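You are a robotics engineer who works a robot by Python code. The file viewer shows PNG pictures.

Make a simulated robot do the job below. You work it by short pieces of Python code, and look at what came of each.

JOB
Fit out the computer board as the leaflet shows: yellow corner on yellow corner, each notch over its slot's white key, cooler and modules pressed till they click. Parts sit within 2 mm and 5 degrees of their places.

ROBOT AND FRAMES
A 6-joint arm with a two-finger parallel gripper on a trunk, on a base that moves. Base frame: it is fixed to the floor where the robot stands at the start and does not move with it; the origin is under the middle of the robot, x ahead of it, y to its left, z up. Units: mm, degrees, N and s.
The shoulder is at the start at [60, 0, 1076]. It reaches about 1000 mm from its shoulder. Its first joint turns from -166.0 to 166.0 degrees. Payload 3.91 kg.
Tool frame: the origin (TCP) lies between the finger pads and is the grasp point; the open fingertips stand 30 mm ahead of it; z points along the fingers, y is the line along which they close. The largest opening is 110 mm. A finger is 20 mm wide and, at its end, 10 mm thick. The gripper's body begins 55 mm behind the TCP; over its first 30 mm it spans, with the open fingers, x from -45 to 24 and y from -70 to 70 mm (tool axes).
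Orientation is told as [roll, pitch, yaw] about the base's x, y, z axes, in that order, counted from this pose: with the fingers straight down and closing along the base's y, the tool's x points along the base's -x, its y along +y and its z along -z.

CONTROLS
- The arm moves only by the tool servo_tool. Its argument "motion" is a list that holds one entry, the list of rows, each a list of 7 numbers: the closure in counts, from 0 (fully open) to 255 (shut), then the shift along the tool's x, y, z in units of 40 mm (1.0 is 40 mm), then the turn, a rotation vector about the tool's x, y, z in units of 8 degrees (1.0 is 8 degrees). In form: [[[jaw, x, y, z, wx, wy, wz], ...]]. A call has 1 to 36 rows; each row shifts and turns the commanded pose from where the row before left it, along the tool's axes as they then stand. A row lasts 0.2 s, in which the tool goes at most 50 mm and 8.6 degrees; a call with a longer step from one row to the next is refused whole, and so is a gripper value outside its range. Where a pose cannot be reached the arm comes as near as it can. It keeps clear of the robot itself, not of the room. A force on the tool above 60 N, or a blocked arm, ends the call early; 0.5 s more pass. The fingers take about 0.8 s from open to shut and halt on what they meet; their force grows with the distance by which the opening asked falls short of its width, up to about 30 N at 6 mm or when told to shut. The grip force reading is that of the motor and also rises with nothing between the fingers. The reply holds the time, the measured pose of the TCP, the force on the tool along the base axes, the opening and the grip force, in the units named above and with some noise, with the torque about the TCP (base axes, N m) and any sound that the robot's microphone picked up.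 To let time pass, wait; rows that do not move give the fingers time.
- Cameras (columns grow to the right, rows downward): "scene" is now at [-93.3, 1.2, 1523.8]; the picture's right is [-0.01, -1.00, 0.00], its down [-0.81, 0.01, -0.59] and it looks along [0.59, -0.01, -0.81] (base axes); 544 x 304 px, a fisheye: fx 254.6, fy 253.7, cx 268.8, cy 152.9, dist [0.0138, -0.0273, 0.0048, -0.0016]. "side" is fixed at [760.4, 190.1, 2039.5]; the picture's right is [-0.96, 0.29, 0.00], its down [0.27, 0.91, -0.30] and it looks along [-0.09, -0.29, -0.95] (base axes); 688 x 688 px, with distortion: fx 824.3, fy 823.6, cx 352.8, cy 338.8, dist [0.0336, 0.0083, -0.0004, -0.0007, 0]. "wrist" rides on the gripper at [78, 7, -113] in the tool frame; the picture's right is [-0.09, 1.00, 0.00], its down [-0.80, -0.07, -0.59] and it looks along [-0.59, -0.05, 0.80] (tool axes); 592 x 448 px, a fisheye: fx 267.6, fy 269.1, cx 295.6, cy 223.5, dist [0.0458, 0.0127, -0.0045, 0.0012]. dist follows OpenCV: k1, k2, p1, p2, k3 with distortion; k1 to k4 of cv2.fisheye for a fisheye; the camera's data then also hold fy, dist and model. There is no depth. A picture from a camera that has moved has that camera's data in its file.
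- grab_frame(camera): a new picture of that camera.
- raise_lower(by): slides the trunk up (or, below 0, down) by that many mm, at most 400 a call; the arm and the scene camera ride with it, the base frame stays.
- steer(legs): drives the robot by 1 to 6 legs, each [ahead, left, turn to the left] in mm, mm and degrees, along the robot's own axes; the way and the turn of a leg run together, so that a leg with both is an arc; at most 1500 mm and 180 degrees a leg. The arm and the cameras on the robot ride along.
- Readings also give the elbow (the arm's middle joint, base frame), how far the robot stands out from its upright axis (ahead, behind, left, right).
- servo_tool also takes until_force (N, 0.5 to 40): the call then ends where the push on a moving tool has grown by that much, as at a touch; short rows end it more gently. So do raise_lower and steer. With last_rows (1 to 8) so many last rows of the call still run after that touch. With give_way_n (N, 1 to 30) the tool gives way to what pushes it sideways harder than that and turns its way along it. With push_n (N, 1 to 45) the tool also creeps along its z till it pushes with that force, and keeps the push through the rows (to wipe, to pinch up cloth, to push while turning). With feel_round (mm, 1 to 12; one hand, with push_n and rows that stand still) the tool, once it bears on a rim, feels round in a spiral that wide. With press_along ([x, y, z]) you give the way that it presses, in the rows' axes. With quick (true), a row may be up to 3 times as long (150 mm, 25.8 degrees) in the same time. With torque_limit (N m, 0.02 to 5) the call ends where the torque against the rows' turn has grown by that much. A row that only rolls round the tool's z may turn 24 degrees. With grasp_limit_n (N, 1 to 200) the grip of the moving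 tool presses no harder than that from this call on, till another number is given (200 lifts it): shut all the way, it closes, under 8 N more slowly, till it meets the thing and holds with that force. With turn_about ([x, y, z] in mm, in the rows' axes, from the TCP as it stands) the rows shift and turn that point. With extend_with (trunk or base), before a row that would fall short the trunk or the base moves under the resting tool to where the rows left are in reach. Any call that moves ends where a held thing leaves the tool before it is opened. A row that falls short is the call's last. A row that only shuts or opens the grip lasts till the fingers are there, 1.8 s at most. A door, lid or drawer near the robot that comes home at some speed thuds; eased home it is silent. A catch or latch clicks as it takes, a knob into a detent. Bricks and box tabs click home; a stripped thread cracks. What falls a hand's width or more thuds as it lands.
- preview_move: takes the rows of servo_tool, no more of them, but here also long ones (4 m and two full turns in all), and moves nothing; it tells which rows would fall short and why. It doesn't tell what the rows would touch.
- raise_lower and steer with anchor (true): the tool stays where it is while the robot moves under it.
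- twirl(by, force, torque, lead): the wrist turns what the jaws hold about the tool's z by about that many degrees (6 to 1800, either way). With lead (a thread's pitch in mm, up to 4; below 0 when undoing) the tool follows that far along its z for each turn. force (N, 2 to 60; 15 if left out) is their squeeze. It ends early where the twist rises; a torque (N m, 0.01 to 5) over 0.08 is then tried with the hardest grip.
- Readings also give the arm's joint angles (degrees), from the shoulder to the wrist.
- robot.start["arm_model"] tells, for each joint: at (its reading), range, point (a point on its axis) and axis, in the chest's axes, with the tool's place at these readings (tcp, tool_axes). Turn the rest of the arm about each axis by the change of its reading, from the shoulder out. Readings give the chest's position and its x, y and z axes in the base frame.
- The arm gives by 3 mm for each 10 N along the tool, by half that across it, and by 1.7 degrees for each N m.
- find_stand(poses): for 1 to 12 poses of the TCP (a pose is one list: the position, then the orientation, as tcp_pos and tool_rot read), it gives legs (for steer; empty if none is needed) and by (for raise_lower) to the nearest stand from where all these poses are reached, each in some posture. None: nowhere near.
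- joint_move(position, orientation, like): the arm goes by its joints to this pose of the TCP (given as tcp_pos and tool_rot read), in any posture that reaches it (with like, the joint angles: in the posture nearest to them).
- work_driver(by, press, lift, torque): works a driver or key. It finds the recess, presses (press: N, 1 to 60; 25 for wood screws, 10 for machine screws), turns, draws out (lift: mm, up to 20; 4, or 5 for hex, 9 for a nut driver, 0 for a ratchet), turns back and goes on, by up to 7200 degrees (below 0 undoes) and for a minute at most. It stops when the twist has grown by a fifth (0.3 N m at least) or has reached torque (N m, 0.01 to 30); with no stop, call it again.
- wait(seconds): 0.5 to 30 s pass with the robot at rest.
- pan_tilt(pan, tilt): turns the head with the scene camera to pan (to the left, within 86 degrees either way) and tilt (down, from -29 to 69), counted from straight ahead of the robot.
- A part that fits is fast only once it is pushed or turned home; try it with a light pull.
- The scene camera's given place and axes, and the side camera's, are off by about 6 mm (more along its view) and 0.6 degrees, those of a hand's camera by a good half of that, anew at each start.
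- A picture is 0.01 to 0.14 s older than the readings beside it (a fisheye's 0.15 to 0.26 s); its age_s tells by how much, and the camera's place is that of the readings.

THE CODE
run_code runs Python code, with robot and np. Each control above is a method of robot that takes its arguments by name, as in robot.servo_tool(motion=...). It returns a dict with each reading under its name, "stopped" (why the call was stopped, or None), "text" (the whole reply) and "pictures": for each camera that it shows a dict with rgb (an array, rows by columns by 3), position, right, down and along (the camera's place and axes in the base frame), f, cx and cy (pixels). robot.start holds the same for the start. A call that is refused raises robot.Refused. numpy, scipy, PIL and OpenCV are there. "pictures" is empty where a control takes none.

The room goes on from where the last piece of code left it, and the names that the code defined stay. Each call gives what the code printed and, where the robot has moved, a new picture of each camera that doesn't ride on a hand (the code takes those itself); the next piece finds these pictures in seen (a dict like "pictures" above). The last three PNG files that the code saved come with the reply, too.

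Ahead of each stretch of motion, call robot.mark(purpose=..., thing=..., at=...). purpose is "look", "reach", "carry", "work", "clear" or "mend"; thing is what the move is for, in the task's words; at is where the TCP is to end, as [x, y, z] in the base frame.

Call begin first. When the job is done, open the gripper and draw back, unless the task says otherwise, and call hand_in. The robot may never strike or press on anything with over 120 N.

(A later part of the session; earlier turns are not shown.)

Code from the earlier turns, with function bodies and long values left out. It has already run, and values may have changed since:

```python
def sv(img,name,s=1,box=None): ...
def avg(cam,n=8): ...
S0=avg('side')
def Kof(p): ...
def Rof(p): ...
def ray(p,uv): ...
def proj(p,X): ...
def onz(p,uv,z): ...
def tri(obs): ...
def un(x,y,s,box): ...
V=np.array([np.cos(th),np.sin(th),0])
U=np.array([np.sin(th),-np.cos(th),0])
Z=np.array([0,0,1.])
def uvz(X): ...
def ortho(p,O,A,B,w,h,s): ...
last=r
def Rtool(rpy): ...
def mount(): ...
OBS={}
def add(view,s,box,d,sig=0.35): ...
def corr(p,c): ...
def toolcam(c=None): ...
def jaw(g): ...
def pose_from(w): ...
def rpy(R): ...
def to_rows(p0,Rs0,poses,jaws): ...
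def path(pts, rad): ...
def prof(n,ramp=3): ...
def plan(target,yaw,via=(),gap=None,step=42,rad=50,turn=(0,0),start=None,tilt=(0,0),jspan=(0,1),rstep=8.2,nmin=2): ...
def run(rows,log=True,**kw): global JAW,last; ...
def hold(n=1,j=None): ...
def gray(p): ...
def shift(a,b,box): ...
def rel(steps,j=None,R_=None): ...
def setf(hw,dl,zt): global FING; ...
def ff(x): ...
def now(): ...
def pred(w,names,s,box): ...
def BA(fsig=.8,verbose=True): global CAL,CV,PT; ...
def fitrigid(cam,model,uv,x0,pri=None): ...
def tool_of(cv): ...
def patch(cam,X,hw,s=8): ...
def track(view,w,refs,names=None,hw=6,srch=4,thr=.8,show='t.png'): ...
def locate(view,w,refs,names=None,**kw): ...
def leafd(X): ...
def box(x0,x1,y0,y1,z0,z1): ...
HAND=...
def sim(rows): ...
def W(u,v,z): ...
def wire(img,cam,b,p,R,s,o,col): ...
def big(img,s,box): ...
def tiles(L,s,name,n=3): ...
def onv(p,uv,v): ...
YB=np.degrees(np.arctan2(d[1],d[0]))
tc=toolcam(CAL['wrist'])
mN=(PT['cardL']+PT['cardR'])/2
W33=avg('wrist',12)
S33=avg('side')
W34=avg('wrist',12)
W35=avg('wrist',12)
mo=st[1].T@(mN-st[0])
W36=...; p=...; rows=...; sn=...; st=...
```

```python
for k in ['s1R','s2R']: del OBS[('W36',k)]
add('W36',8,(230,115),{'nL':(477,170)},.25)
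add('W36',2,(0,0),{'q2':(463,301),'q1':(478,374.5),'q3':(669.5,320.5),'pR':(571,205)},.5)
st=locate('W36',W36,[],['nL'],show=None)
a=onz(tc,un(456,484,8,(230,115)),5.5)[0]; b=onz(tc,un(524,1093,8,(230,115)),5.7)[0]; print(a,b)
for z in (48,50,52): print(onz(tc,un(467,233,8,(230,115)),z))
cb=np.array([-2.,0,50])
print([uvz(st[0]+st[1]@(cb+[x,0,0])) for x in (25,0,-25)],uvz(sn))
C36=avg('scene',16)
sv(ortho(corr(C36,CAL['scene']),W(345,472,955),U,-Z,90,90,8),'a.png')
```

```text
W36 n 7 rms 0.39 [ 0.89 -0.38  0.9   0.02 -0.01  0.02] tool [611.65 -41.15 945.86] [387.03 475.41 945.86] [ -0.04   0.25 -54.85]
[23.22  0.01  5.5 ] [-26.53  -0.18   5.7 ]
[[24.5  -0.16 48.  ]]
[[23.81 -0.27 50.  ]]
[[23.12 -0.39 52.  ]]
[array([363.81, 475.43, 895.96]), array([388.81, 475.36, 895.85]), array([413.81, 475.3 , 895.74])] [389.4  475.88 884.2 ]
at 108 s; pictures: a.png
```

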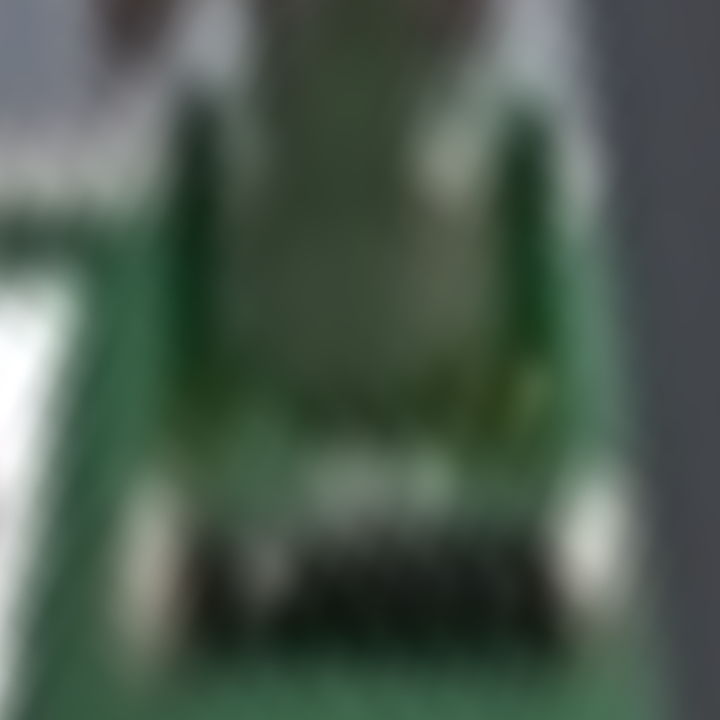

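```python
cb=np.array([-1.5,-.2,50.5])
dl=1.1*U+.6*V-9.3*Z
run(rel([dl*.3,dl*.45,dl*.25])+hold(3))
W37=avg('wrist',12)
NK=['gNR','gFR','nL','q1','q2','q3','pR']
st=locate('W37',W37,['W36'],NK,show=None,hw=10,thr=.75)
print([uvz(st[0]+st[1]@(cb+[x,0,0])) for x in (25,0,-25)],uvz(sn))
sv(W37['rgb'],'b.png',12,(250,120,330,200))
```

```text
time: 109.6 | tcp_pos: [613.5, -41.8, 937.3] | tool_rot: [-0.1, 0.2, -54.8] | force: [0.7, -0.2, -0.2] | mean force: [0.2, -0.25, -0.29] | ft_torque: [-0.01, 0.0, 0.0] | finger_gap: 5.8 | finger_force: 30.1 | joint angles: [-63.1, 39.9, 0.0, 96.6, 0.4, 43.4, 118.1] | joints allow a turn about the tool's z of: [50.0, -290.0]
  pose [612.34 -42.36 938.31] [388.42 475.28 938.31] [  0.03   0.15 -54.85]
gNR 0.99 du 0.1 dv -2.4; gFR 0.99 du 0.5 dv -1.0; nL 0.93 du 0.0 dv -1.5; q1 0.97 du 0.8 dv -2.1; q2 0.95 du 0.6 dv -1.6; q3 0.96 du 0.6 dv -1.0; pR 0.97 du -0.8 dv -1.8
W37 n 7 rms 0.44 [ 1.4  -0.55  1.34  0.03  0.    0.  ] tool [613.71 -41.9  936.87] [388.83 476.65 936.87] [  0.04   0.18 -54.85]
[array([365.18, 476.55, 886.44]), array([390.18, 476.48, 886.36]), array([415.18, 476.42, 886.29])] [389.4  475.88 884.2 ]
at 110 s; pictures: scene, side, b.png
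```

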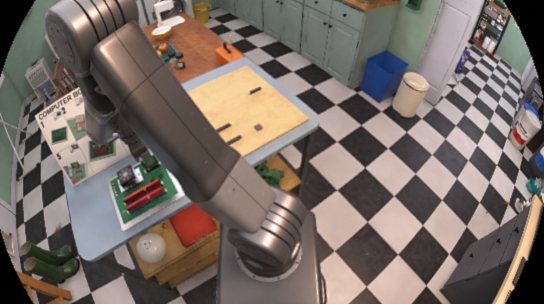

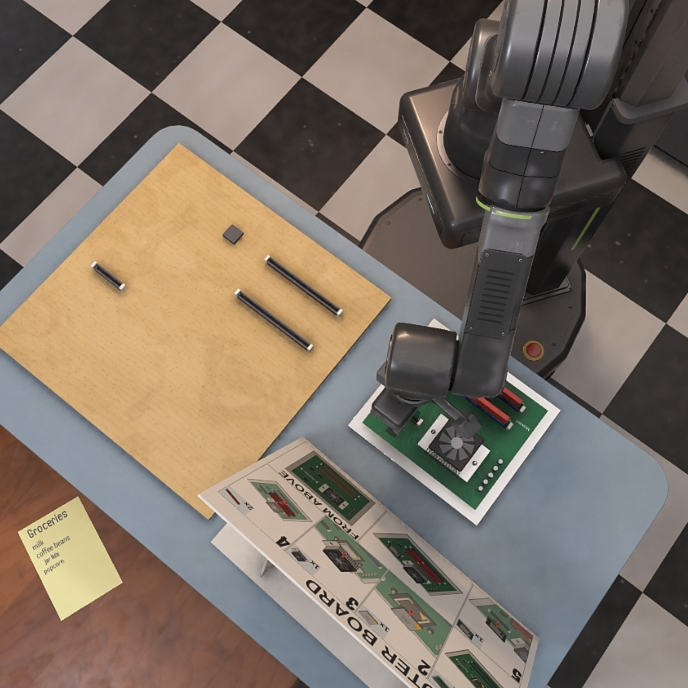

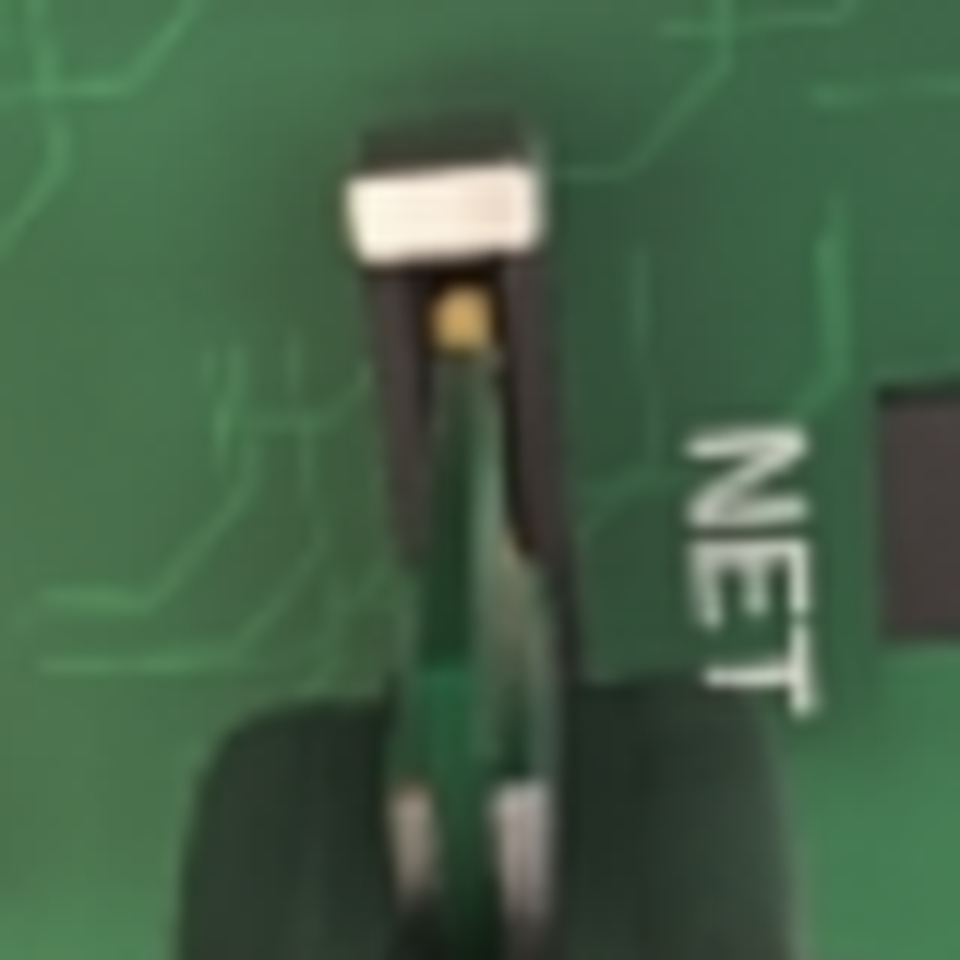

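```python
print(onz(tc,un(446,212,12,(250,120)),52.7)-[27.6,0,0])
run(rel([(-.6*U-.5*V)/2-.6*Z]*2+[[0,0,-.9]]*10)+hold(3),until_force=4,last_rows=3)
W38=avg('wrist',12)
st=locate('W38',W38,['W37'],NK,show=None,hw=10,thr=.75)
print([uvz(st[0]+st[1]@(cb+[x,0,0])) for x in (25,0,-25)],uvz(sn))
sv(W38['rgb'],'b.png',12,(250,120,330,200))
```

```text
[[-0.29 -0.78 52.7 ]]
time: 111.9 | tcp_pos: [611.8, -43.3, 934.2] | tool_rot: [-0.1, 0.2, -54.8] | force: [-0.7, -0.2, 0.7] | mean force: [-0.41, 0.28, -0.33] | ft_torque: [0.0, -0.03, -0.02] | finger_gap: 5.8 | finger_force: 29.7 | joint angles: [-63.2, 40.1, 0.0, 96.8, 0.4, 42.9, 118.2] | joints allow a turn about the tool's z of: [50.0, -290.0] | a touch in row 6; it went on from row 13
  pose [611.63 -41.89 934.41] [387.63 474.97 934.41] [ -0.01   0.22 -54.82]
gNR 0.99 du -1.0 dv 0.2; gFR 1.00 du -0.9 dv 0.1; nL 0.92 du -0.8 dv -0.1; q1 0.97 du -0.2 dv 0.0; q2 0.95 du -0.1 dv 0.4; q3 0.96 du -0.2 dv 0.0; pR 0.98 du -1.1 dv -0.2
W38 n 7 rms 0.41 [ 0.21  0.47  0.3  -0.02 -0.05  0.02] tool [612.01 -42.36 934.47] [388.22 475.   934.47] [ -0.03   0.21 -54.87]
[array([364.54, 474.85, 884.06]), array([389.54, 474.77, 883.97]), array([414.54, 474.7 , 883.88])] [389.4  475.88 884.2 ]
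at 112 s; pictures: scene, side, b.png
```

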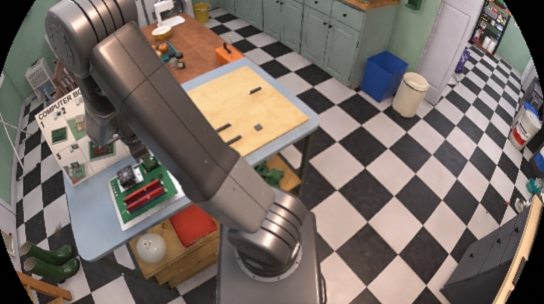

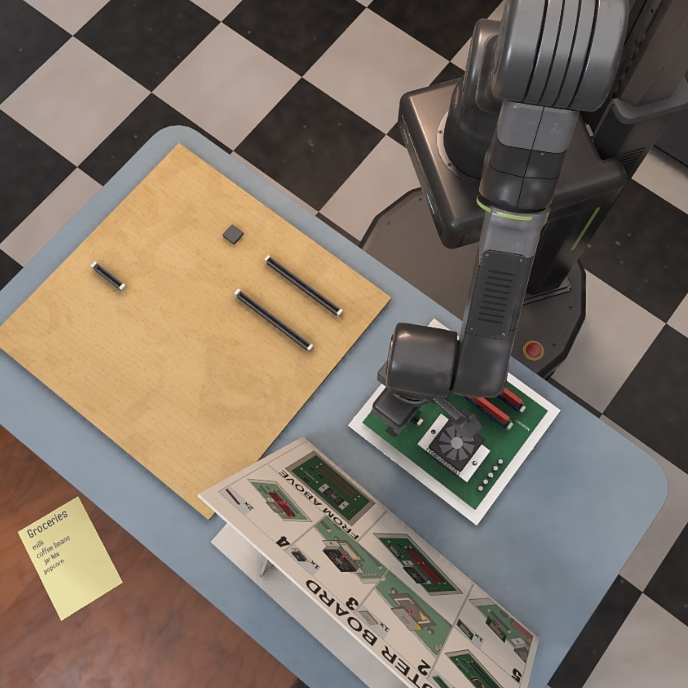

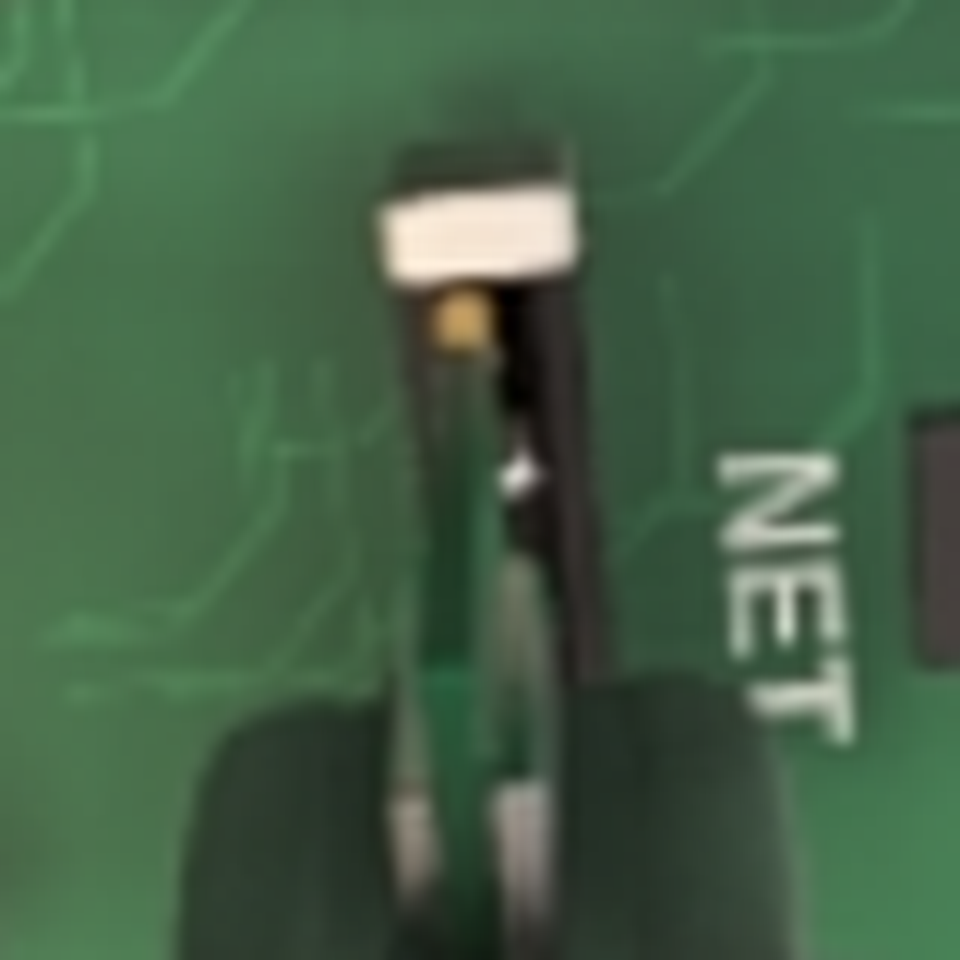

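```python
run(rel([(.9*V+.3*Z)/2]*2)+hold(3))
W39=avg('wrist',12)
st=locate('W39',W39,['W38'],NK,show=None,hw=10,thr=.75)
print([uvz(st[0]+st[1]@(cb+[x,0,0])) for x in (25,0,-25)],uvz(sn))
sv(W39['rgb'],'b.png',12,(250,120,330,200))
```

```text
time: 113.0 | tcp_pos: [611.7, -41.6, 934.5] | tool_rot: [-0.1, 0.2, -54.8] | force: [0.9, -0.2, -0.1] | mean force: [0.42, -0.07, -0.18] | ft_torque: [0.02, 0.02, -0.03] | finger_gap: 5.8 | finger_force: 30.0 | joint angles: [-63.3, 40.1, 0.0, 96.7, 0.4, 43.0, 118.3] | joints allow a turn about the tool's z of: [50.0, -290.0]
  pose [612.25 -42.   934.12] [388.07 475.41 934.12] [ -0.07   0.22 -54.87]
gNR 0.99 du -0.6 dv 0.2; gFR 1.00 du -0.2 dv -0.4; nL 0.97 du 0.0 dv -0.4; q1 0.97 du 0.5 dv -0.4; q2 0.97 du 0.8 dv 0.1; q3 0.97 du 0.6 dv -0.5; pR 0.99 du -0.2 dv -0.4
W39 n 7 rms 0.46 [ 0.38  0.04 -0.41  0.01 -0.02  0.  ] tool [612.43 -41.63 934.47] [387.88 475.77 934.47] [ -0.08   0.23 -54.88]
[array([364.17, 475.58, 884.06]), array([389.17, 475.5 , 883.96]), array([414.17, 475.42, 883.86])] [389.4  475.88 884.2 ]
at 113 s; pictures: scene, side, b.png
```

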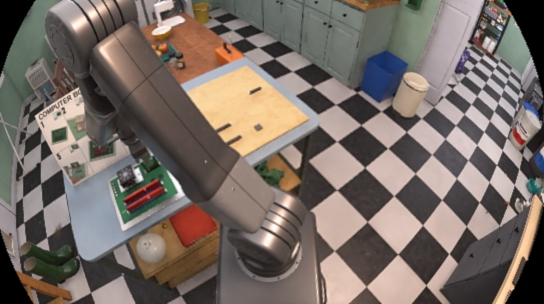

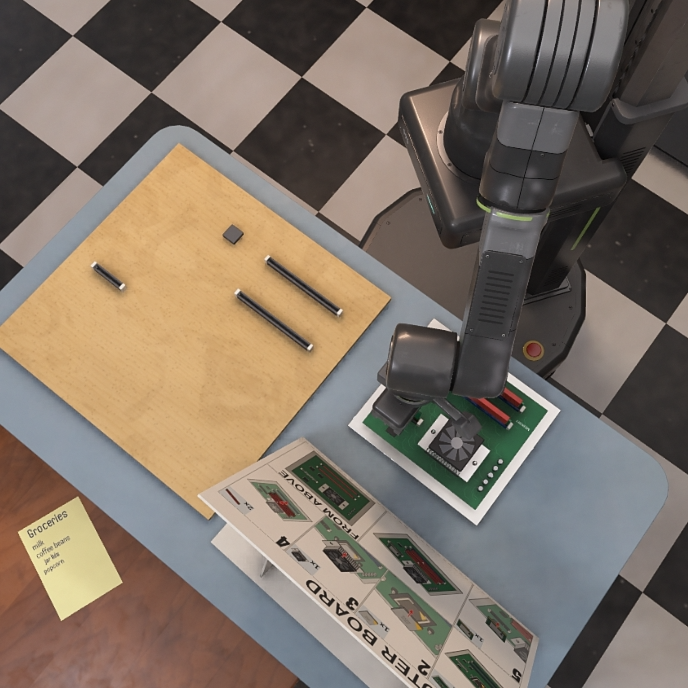

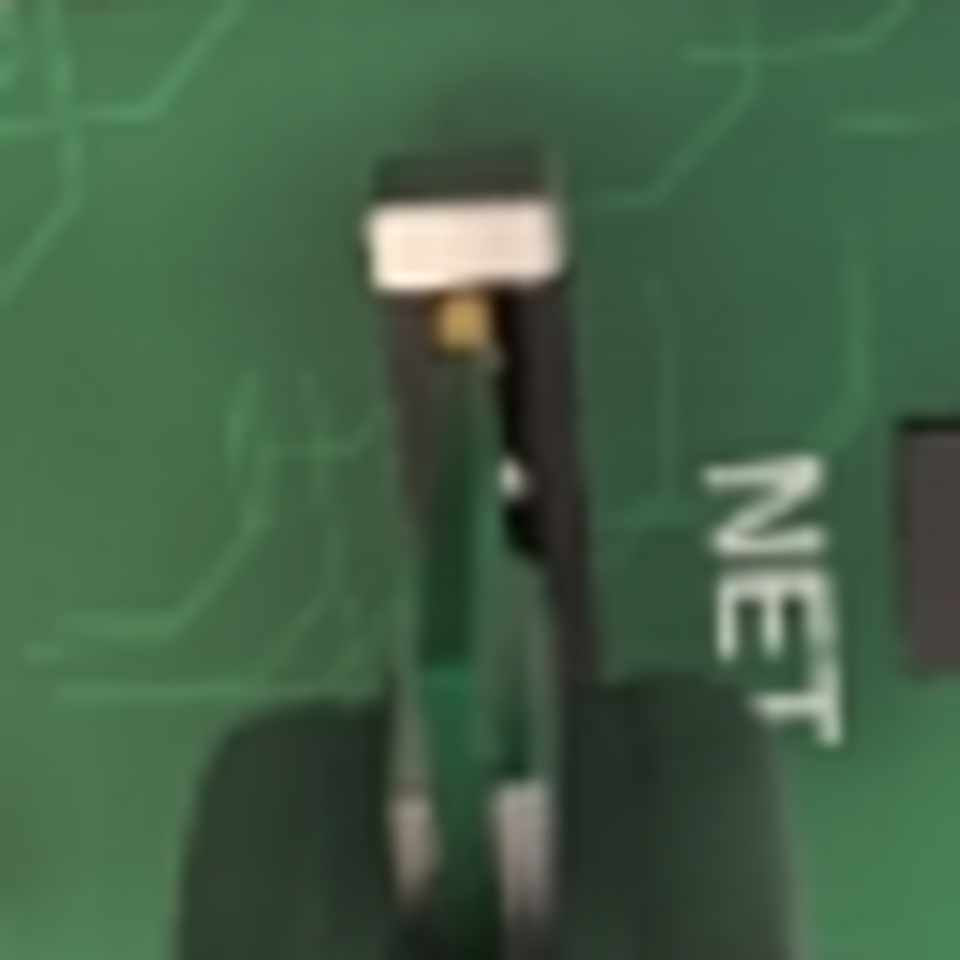

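```python
run(rel([.25*U+.4*V-.6*Z]+[[0,0,-.9]]*9)+hold(3),until_force=4,last_rows=3)
W40=avg('wrist',12)
st=locate('W40',W40,['W39'],NK,show=None,hw=10,thr=.75)
print([uvz(st[0]+st[1]@(cb+[x,0,0])) for x in (25,0,-25)],uvz(sn))
sv(W40['rgb'],'b.png',12,(250,120,330,200))
```

```text
time: 114.8 | tcp_pos: [614.7, -40.2, 933.3] | tool_rot: [-0.1, 0.2, -54.8] | force: [-0.5, 0.4, -1.0] | mean force: [-0.16, 0.13, -0.15] | ft_torque: [-0.02, 0.01, -0.02] | finger_gap: 5.8 | finger_force: 30.6 | joint angles: [-63.1, 40.3, 0.0, 96.5, 0.4, 43.0, 118.1] | joints allow a turn about the tool's z of: [50.0, -290.0] | a touch in row 3; it went on from row 11
  pose [613.11 -41.33 934.44] [388.03 476.5  934.44] [  0.03   0.26 -54.79]
gNR 1.00 du -0.6 dv -0.1; gFR 1.00 du -0.2 dv 0.0; nL 0.96 du -0.4 dv 0.0; q1 0.98 du 0.4 dv -0.5; q2 0.96 du 0.5 dv -0.1; q3 0.97 du 0.4 dv -0.1; pR 0.98 du -0.8 dv -0.5
W40 n 7 rms 0.49 [ 0.22  0.08  0.43  0.   -0.02 -0.  ] tool [613.43 -41.52 934.14] [388.36 476.65 934.14] [  0.01   0.26 -54.8 ]
[array([364.63, 476.5 , 883.75]), array([389.63, 476.46, 883.63]), array([414.63, 476.42, 883.52])] [389.4  475.88 884.2 ]
at 115 s; pictures: scene, side, b.png
```

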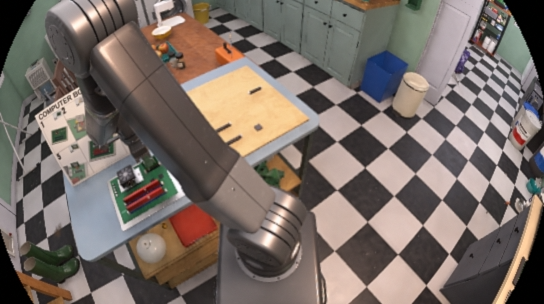

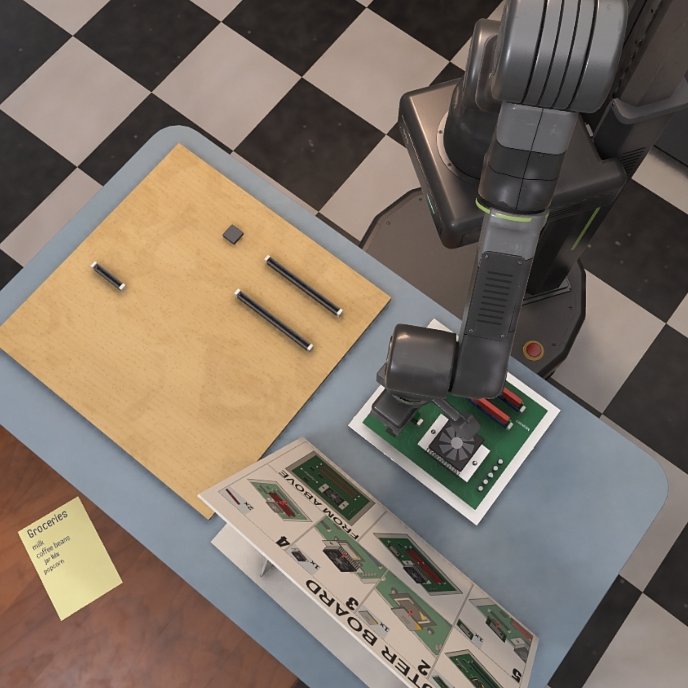

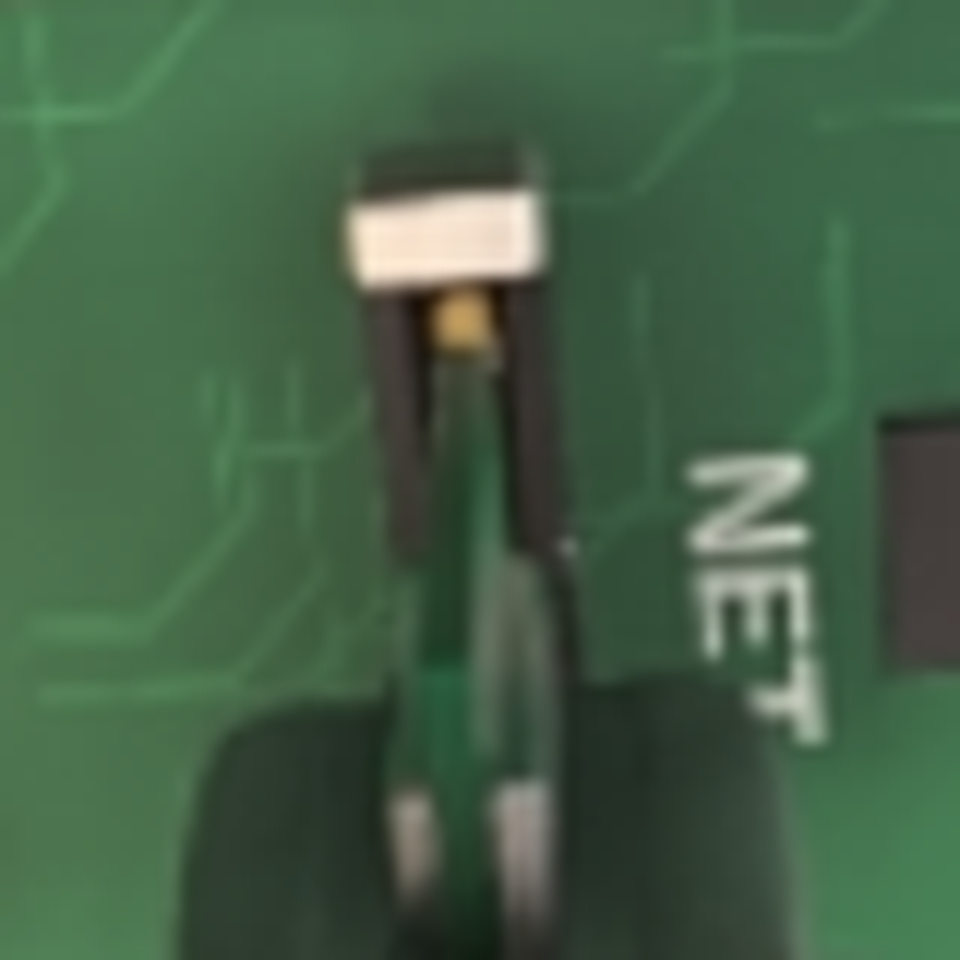

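```python
print(onz(tc,un(447,237,12,(250,120)),50),onz(tc,un(461,288,12,(250,120)),50))
run(rel([-.35*U-.2*V,-.3*U-.1*V-.5*Z,-.6*Z,-.6*Z])+hold(3))
W41=avg('wrist',12)
st=locate('W41',W41,['W40'],NK,show=None,hw=10,thr=.75)
print([uvz(st[0]+st[1]@(cb+[x,0,0])) for x in (25,0,-25)],uvz(sn),uvz(last['mean force']),uvz(last['ft_torque']))
sv(W41['rgb'],'b.png',12,(250,120,330,200))
```

```text
[[26.79 -0.7  50.  ]] [[23.91 -0.25 50.  ]]
time: 116.3 | tcp_pos: [614.2, -40.4, 932.8] | tool_rot: [-0.1, 0.2, -54.8] | force: [0.0, -0.4, 0.7] | mean force: [0.54, -0.19, 0.39] | ft_torque: [-0.01, -0.01, 0.0] | finger_gap: 5.8 | finger_force: 30.5 | joint angles: [-63.2, 40.3, 0.0, 96.7, 0.3, 42.9, 118.3] | joints allow a turn about the tool's z of: [50.0, -290.0]
  pose [612.94 -41.78 932.2 ] [388.29 476.1  932.2 ] [  0.     0.23 -54.78]
gNR 0.98 du -1.4 dv 1.2; gFR 1.00 du -1.1 dv -0.5; nL 0.99 du -0.5 dv -0.1; q1 0.97 du -0.1 dv 0.0; q2 0.96 du 0.4 dv 0.4; q3 0.96 du 0.0 dv -0.4; pR 0.98 du -0.6 dv -0.4
W41 n 7 rms 0.49 [ 0.34  0.6  -0.95 -0.03 -0.04  0.02] tool [613.13 -41.64 933.35] [388.29 476.34 933.35] [ -0.03   0.2  -54.82]
[array([364.61, 476.16, 882.94]), array([389.61, 476.11, 882.85]), array([414.61, 476.06, 882.76])] [389.4  475.88 884.2 ] [0.47 0.33 0.39] [ 0.   -0.01  0.  ]
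at 116 s; pictures: scene, side, b.png
```

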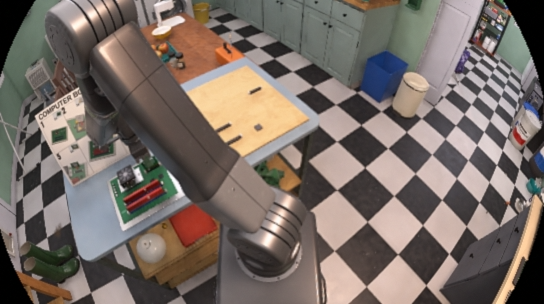

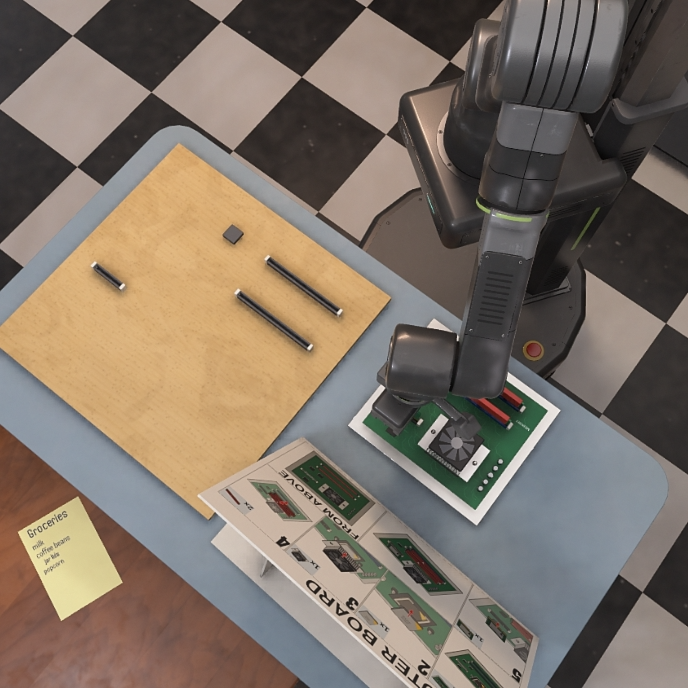

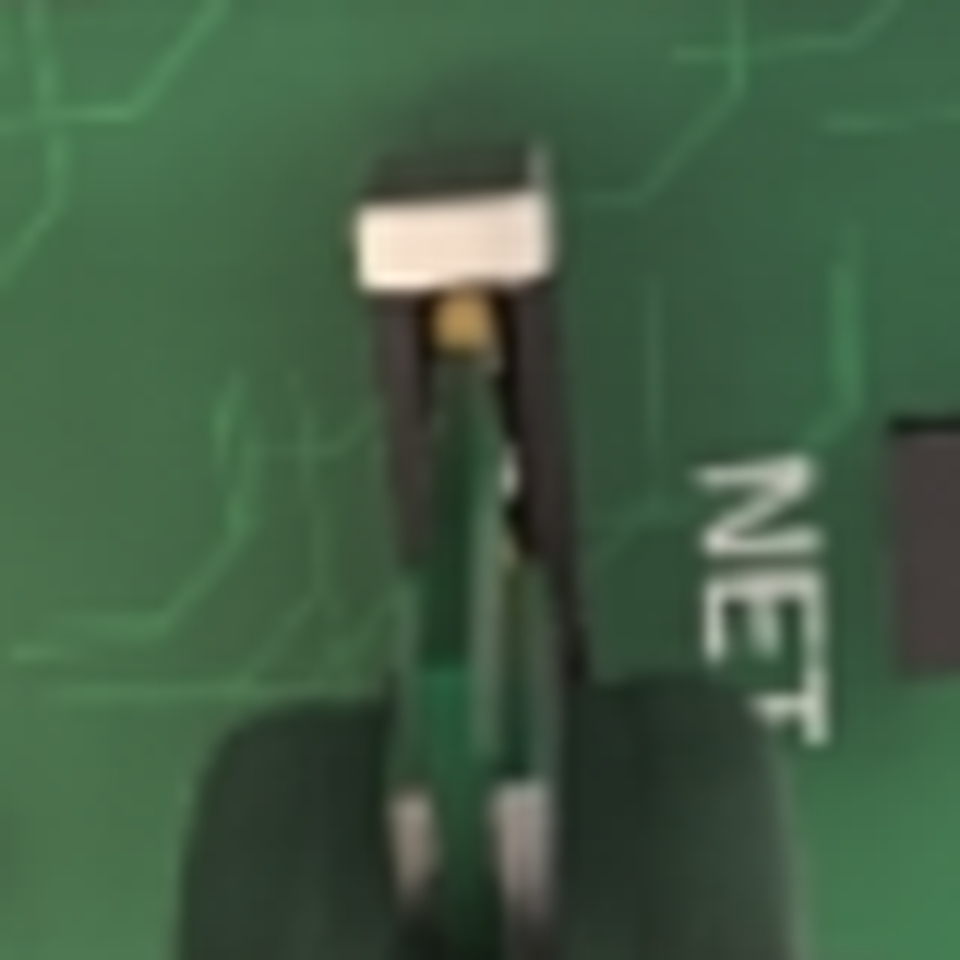

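```python
run(rel([[0,0,-.8]]*8)+hold(3),until_force=5,last_rows=3)
W42=avg('wrist',12)
st=locate('W42',W42,['W41'],NK,show=None,hw=10,thr=.75)
print([uvz(st[0]+st[1]@(cb+[x,0,0])) for x in (25,0,-25)],uvz(sn),uvz(last['mean force']),uvz(last['ft_torque']))
sv(W42['rgb'],'b.png',12,(250,120,330,200))
```

```text
time: 118.6 | tcp_pos: [613.7, -42.7, 931.1] | tool_rot: [-0.2, 0.2, -54.8] | force: [-0.3, 0.2, -3.2] | mean force: [-0.51, 0.14, -3.6] | ft_torque: [0.02, 0.01, 0.0] | finger_gap: 5.8 | finger_force: 29.9 | joint angles: [-63.1, 40.6, 0.0, 96.7, 0.4, 42.6, 118.1] | joints allow a turn about the tool's z of: [50.0, -290.0] | a touch in row 5; it went on from row 9
  pose [613.1  -41.88 930.37] [388.47 476.18 930.37] [ -0.07   0.26 -54.87]
gNR 0.98 du -1.0 dv 0.0; gFR 1.00 du -0.2 dv -0.6; nL 0.99 du -0.1 dv -0.2; q1 0.97 du 0.4 dv -0.6; q2 0.98 du 0.6 dv -0.1; q3 0.96 du 0.5 dv -0.5; pR 0.99 du -0.4 dv -0.5
W42 n 7 rms 0.48 [ 0.38  0.06 -0.18  0.    0.02 -0.03] tool [613.46 -41.61 930.55] [388.45 476.62 930.55] [ -0.07   0.26 -54.83]
[array([364.72, 476.41, 880.16]), array([389.72, 476.36, 880.04]), array([414.72, 476.3 , 879.93])] [389.4  475.88 884.2 ] [-0.41 -0.34 -3.6 ] [0.   0.02 0.  ]
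at 119 s; pictures: scene, side, b.png
```

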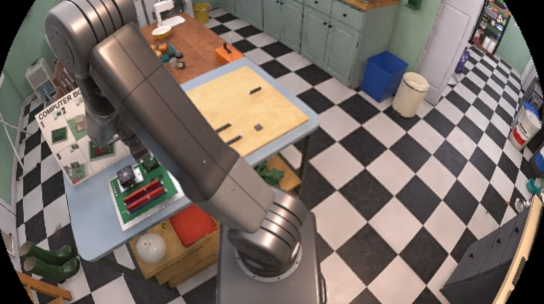

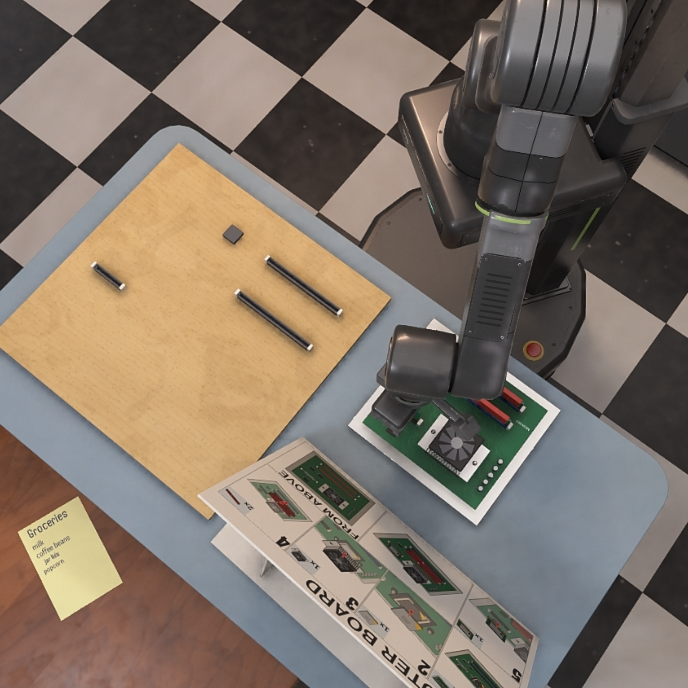

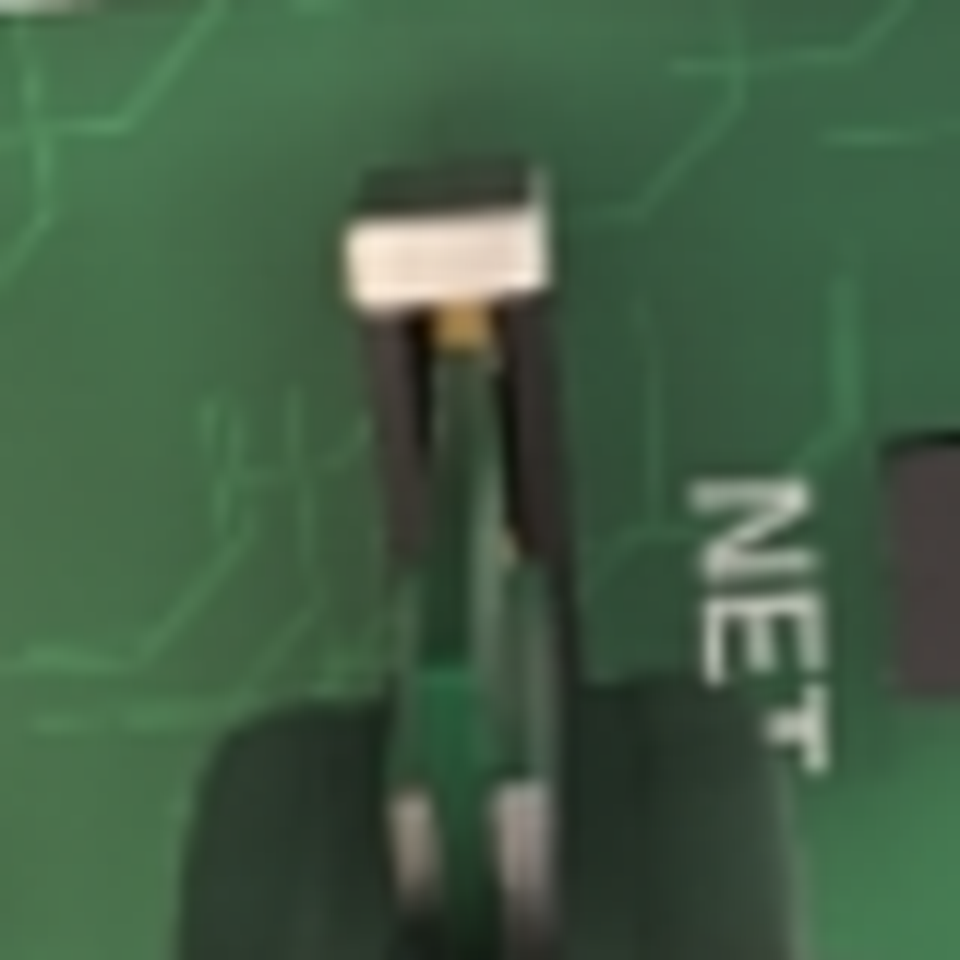

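```python
robot.mark(purpose='work',thing='net module',at=[613.3,-41.8,924.3])
run(rel([[0,0,-1]]*20),until_force=28)
W43=avg('wrist',12)
st=locate('W43',W43,['W42'],NK,show=None,hw=10,thr=.75)
print([uvz(st[0]+st[1]@(cb+[x,0,0])) for x in (25,0,-25)],uvz(sn))
sv(W43['rgb'],'b.png',12,(250,120,330,200))
```

```text
time: 122.9 | tcp_pos: [613.6, -40.4, 925.5] | tool_rot: [-0.1, -0.1, -54.8] | force: [-1.1, -2.9, 1.8] | ft_torque: [-0.17, -0.02, -0.02] | finger_gap: 5.8 | finger_force: 29.7 | joint angles: [-63.4, 41.5, 0.0, 96.6, -0.1, 42.2, 118.7] | joints allow a turn about the tool's z of: [50.0, -290.0] | heard: snap | stopped in row 19: the force on the tool changed by as much as was asked; the commanded pose now lies on the row's line, as far along as the tool got
  pose [612.09 -40.44 925.06] [386.71 476.18 925.06] [ -0.16  -0.23 -54.83]
gNR 0.99 du -2.0 dv 0.0; gFR 0.99 du -1.2 dv -0.2; nL 0.98 du -1.2 dv -0.1; q1 0.97 du -0.6 dv -0.6; q2 0.96 du -0.5 dv -0.1; q3 0.97 du -0.6 dv -0.1; pR 0.97 du -1.4 dv -0.4
W43 n 7 rms 0.45 [ 0.31  0.72  0.79 -0.03  0.01 -0.02] tool [612.95 -41.23 924.91] [387.85 476.42 924.91] [ -0.16  -0.26 -54.8 ]
[array([364.57, 476.12, 874.3 ]), array([389.57, 476.07, 874.42]), array([414.57, 476.03, 874.53])] [389.4  475.88 884.2 ]
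at 123 s; pictures: scene, side, b.png
```

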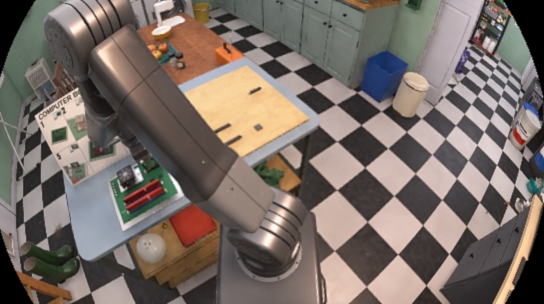

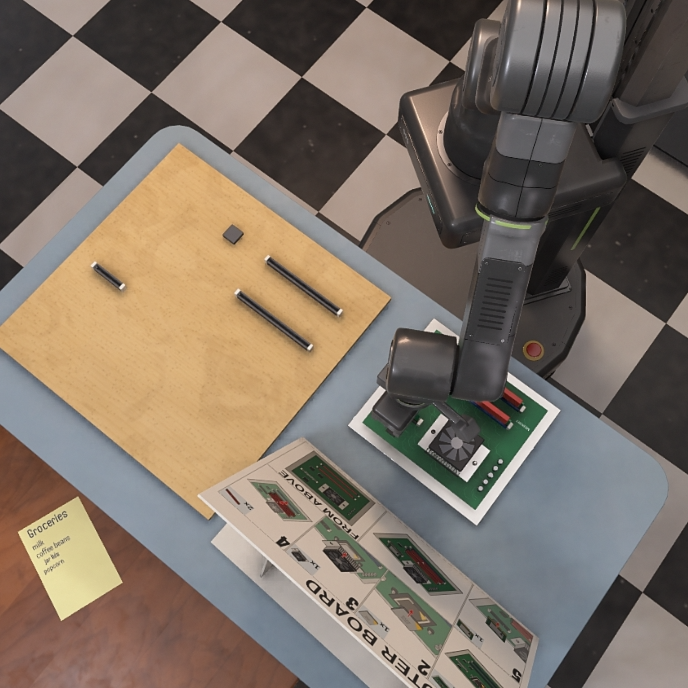

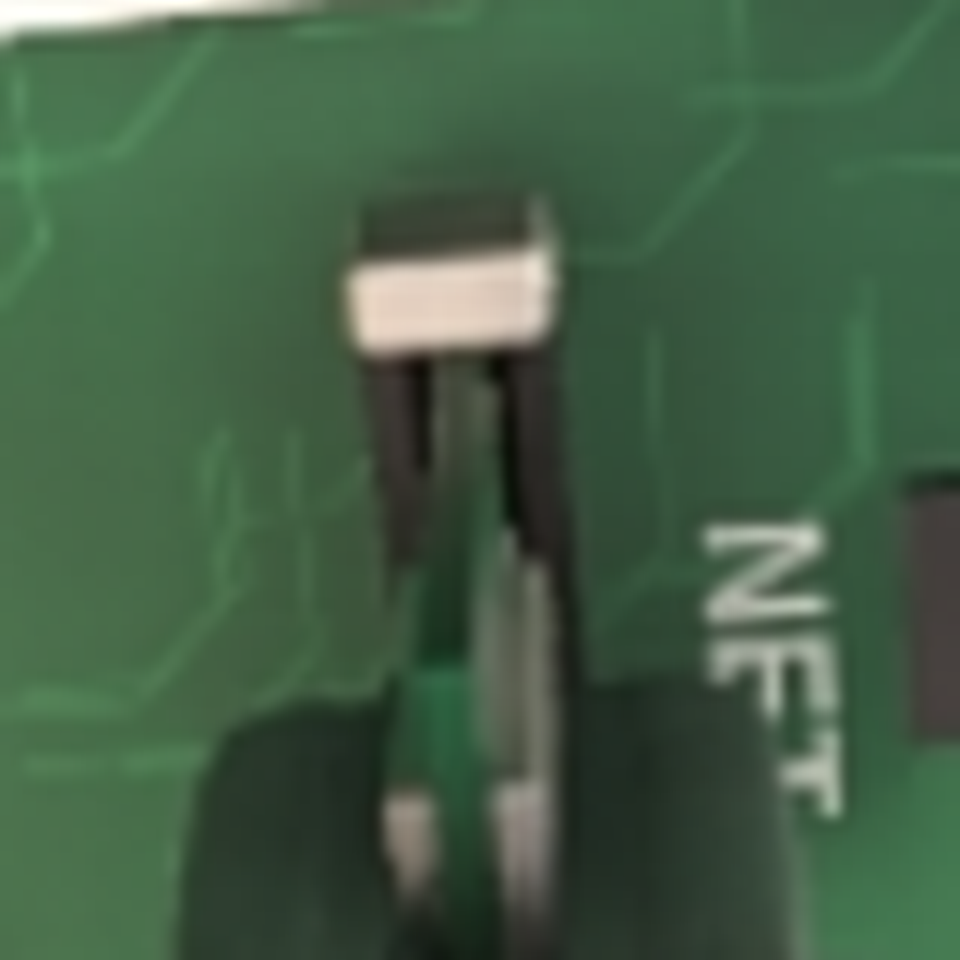

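```python
z0=st[0][2]
run(rel([[0,0,.8]]*3)+hold(3))
W44=avg('wrist',8)
st=locate('W44',W44,['W43'],NK,show=None,hw=10,thr=.75); print('rise',st[0][2]-z0)
if last['mean force'][2]<-3 and st[0][2]-z0<.6:
    p,R=now(); t=W(470,410,1080)
    robot.mark(purpose='clear',thing='net module',at=[float(x) for x in t])
    run(hold(1,jaw(24)))
    p,R=now()
    rows=plan(t,YB,via=[[p[0],p[1],1030]],rad=60,step=36,gap=110,jspan=(.3,1))
    run(rows+hold(2,0))
    S45=avg('side',12); C45=avg('scene',12)
    sv(S45['rgb'],'a.png',5,(340,310,570,530)); sv(C45['rgb'],'b.png',10,(100,140,200,240))
    sv(S45['rgb'],'c.png',14,(375,378,435,438))
    for n,b in {'leaflet':(290,480,450,600),'chip':(215,220,250,250),'board corner':(530,390,570,430),'mat corner':(160,135,200,165)}.items(): print(n,shift(S0,S45,b))
```

```text
time: 124.1 | tcp_pos: [613.5, -40.5, 925.5] | tool_rot: [0.0, -0.1, -54.8] | force: [2.6, -1.5, -2.7] | mean force: [2.05, -2.16, -3.55] | ft_torque: [-0.09, -0.09, 0.02] | finger_gap: 5.8 | finger_force: 29.8 | joint angles: [-63.4, 41.3, 0.0, 96.8, -0.2, 41.9, 118.8] | joints allow a turn about the tool's z of: [50.0, -290.0]
  pose [611.54 -40.08 925.02] [386.1  475.94 925.02] [  0.01  -0.13 -54.79]
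gNR 0.99 du -2.8 dv 0.0; gFR 1.00 du -2.0 dv -0.4; nL 1.00 du -2.0 dv -0.2; q1 1.00 du -1.4 dv -0.6; q2 1.00 du -1.2 dv -0.2; q3 1.00 du -1.4 dv -0.2; pR 1.00 du -2.1 dv -0.5
W44 n 7 rms 0.44 [ 0.48  1.31  1.09 -0.04  0.01 -0.02] tool [612.87 -41.37 924.99] [387.92 476.28 924.99] [ -0.    -0.17 -54.77]
rise 0.07856383296552849
time: 125.5 | tcp_pos: [611.3, -41.8, 924.3] | tool_rot: [0.1, -0.3, -54.7] | force: [-0.6, -0.7, 0.1] | mean force: [1.76, -0.7, -0.29] | ft_torque: [-0.03, -0.01, 0.02] | finger_gap: 24.1 | finger_force: 0.2 | joint angles: [-63.5, 41.3, 0.0, 96.9, -0.3, 41.8, 119.0] | joints allow a turn about the tool's z of: [50.0, -290.0]
  pose [611.74 -40.63 925.19] [386.65 475.78 925.19] [  0.07  -0.2  -54.76]
time: 127.8 | tcp_pos: [606.1, -147.4, 1082.1] | tool_rot: [0.4, 0.5, -54.8] | force: [0.3, 0.3, 0.1] | mean force: [-0.06, -0.27, 0.28] | ft_torque: [-0.01, 0.0, -0.02] | finger_gap: 109.6 | finger_force: 0.0 | joint angles: [-56.5, 15.7, 0.0, 102.9, 0.5, 60.9, 111.5] | joints allow a turn about the tool's z of: [60.0, -280.0]
  pose [ 605.73 -148.94 1082.85] [ 471.58  408.29 1082.85] [  0.29   0.53 -54.87]
leaflet [0.   0.01]
chip [ 0. -0.]
board corner [-0.07  0.05]
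mat corner [ 0.07 -0.05]
at 128 s; pictures: scene, side, a.png, b.png, c.png
```

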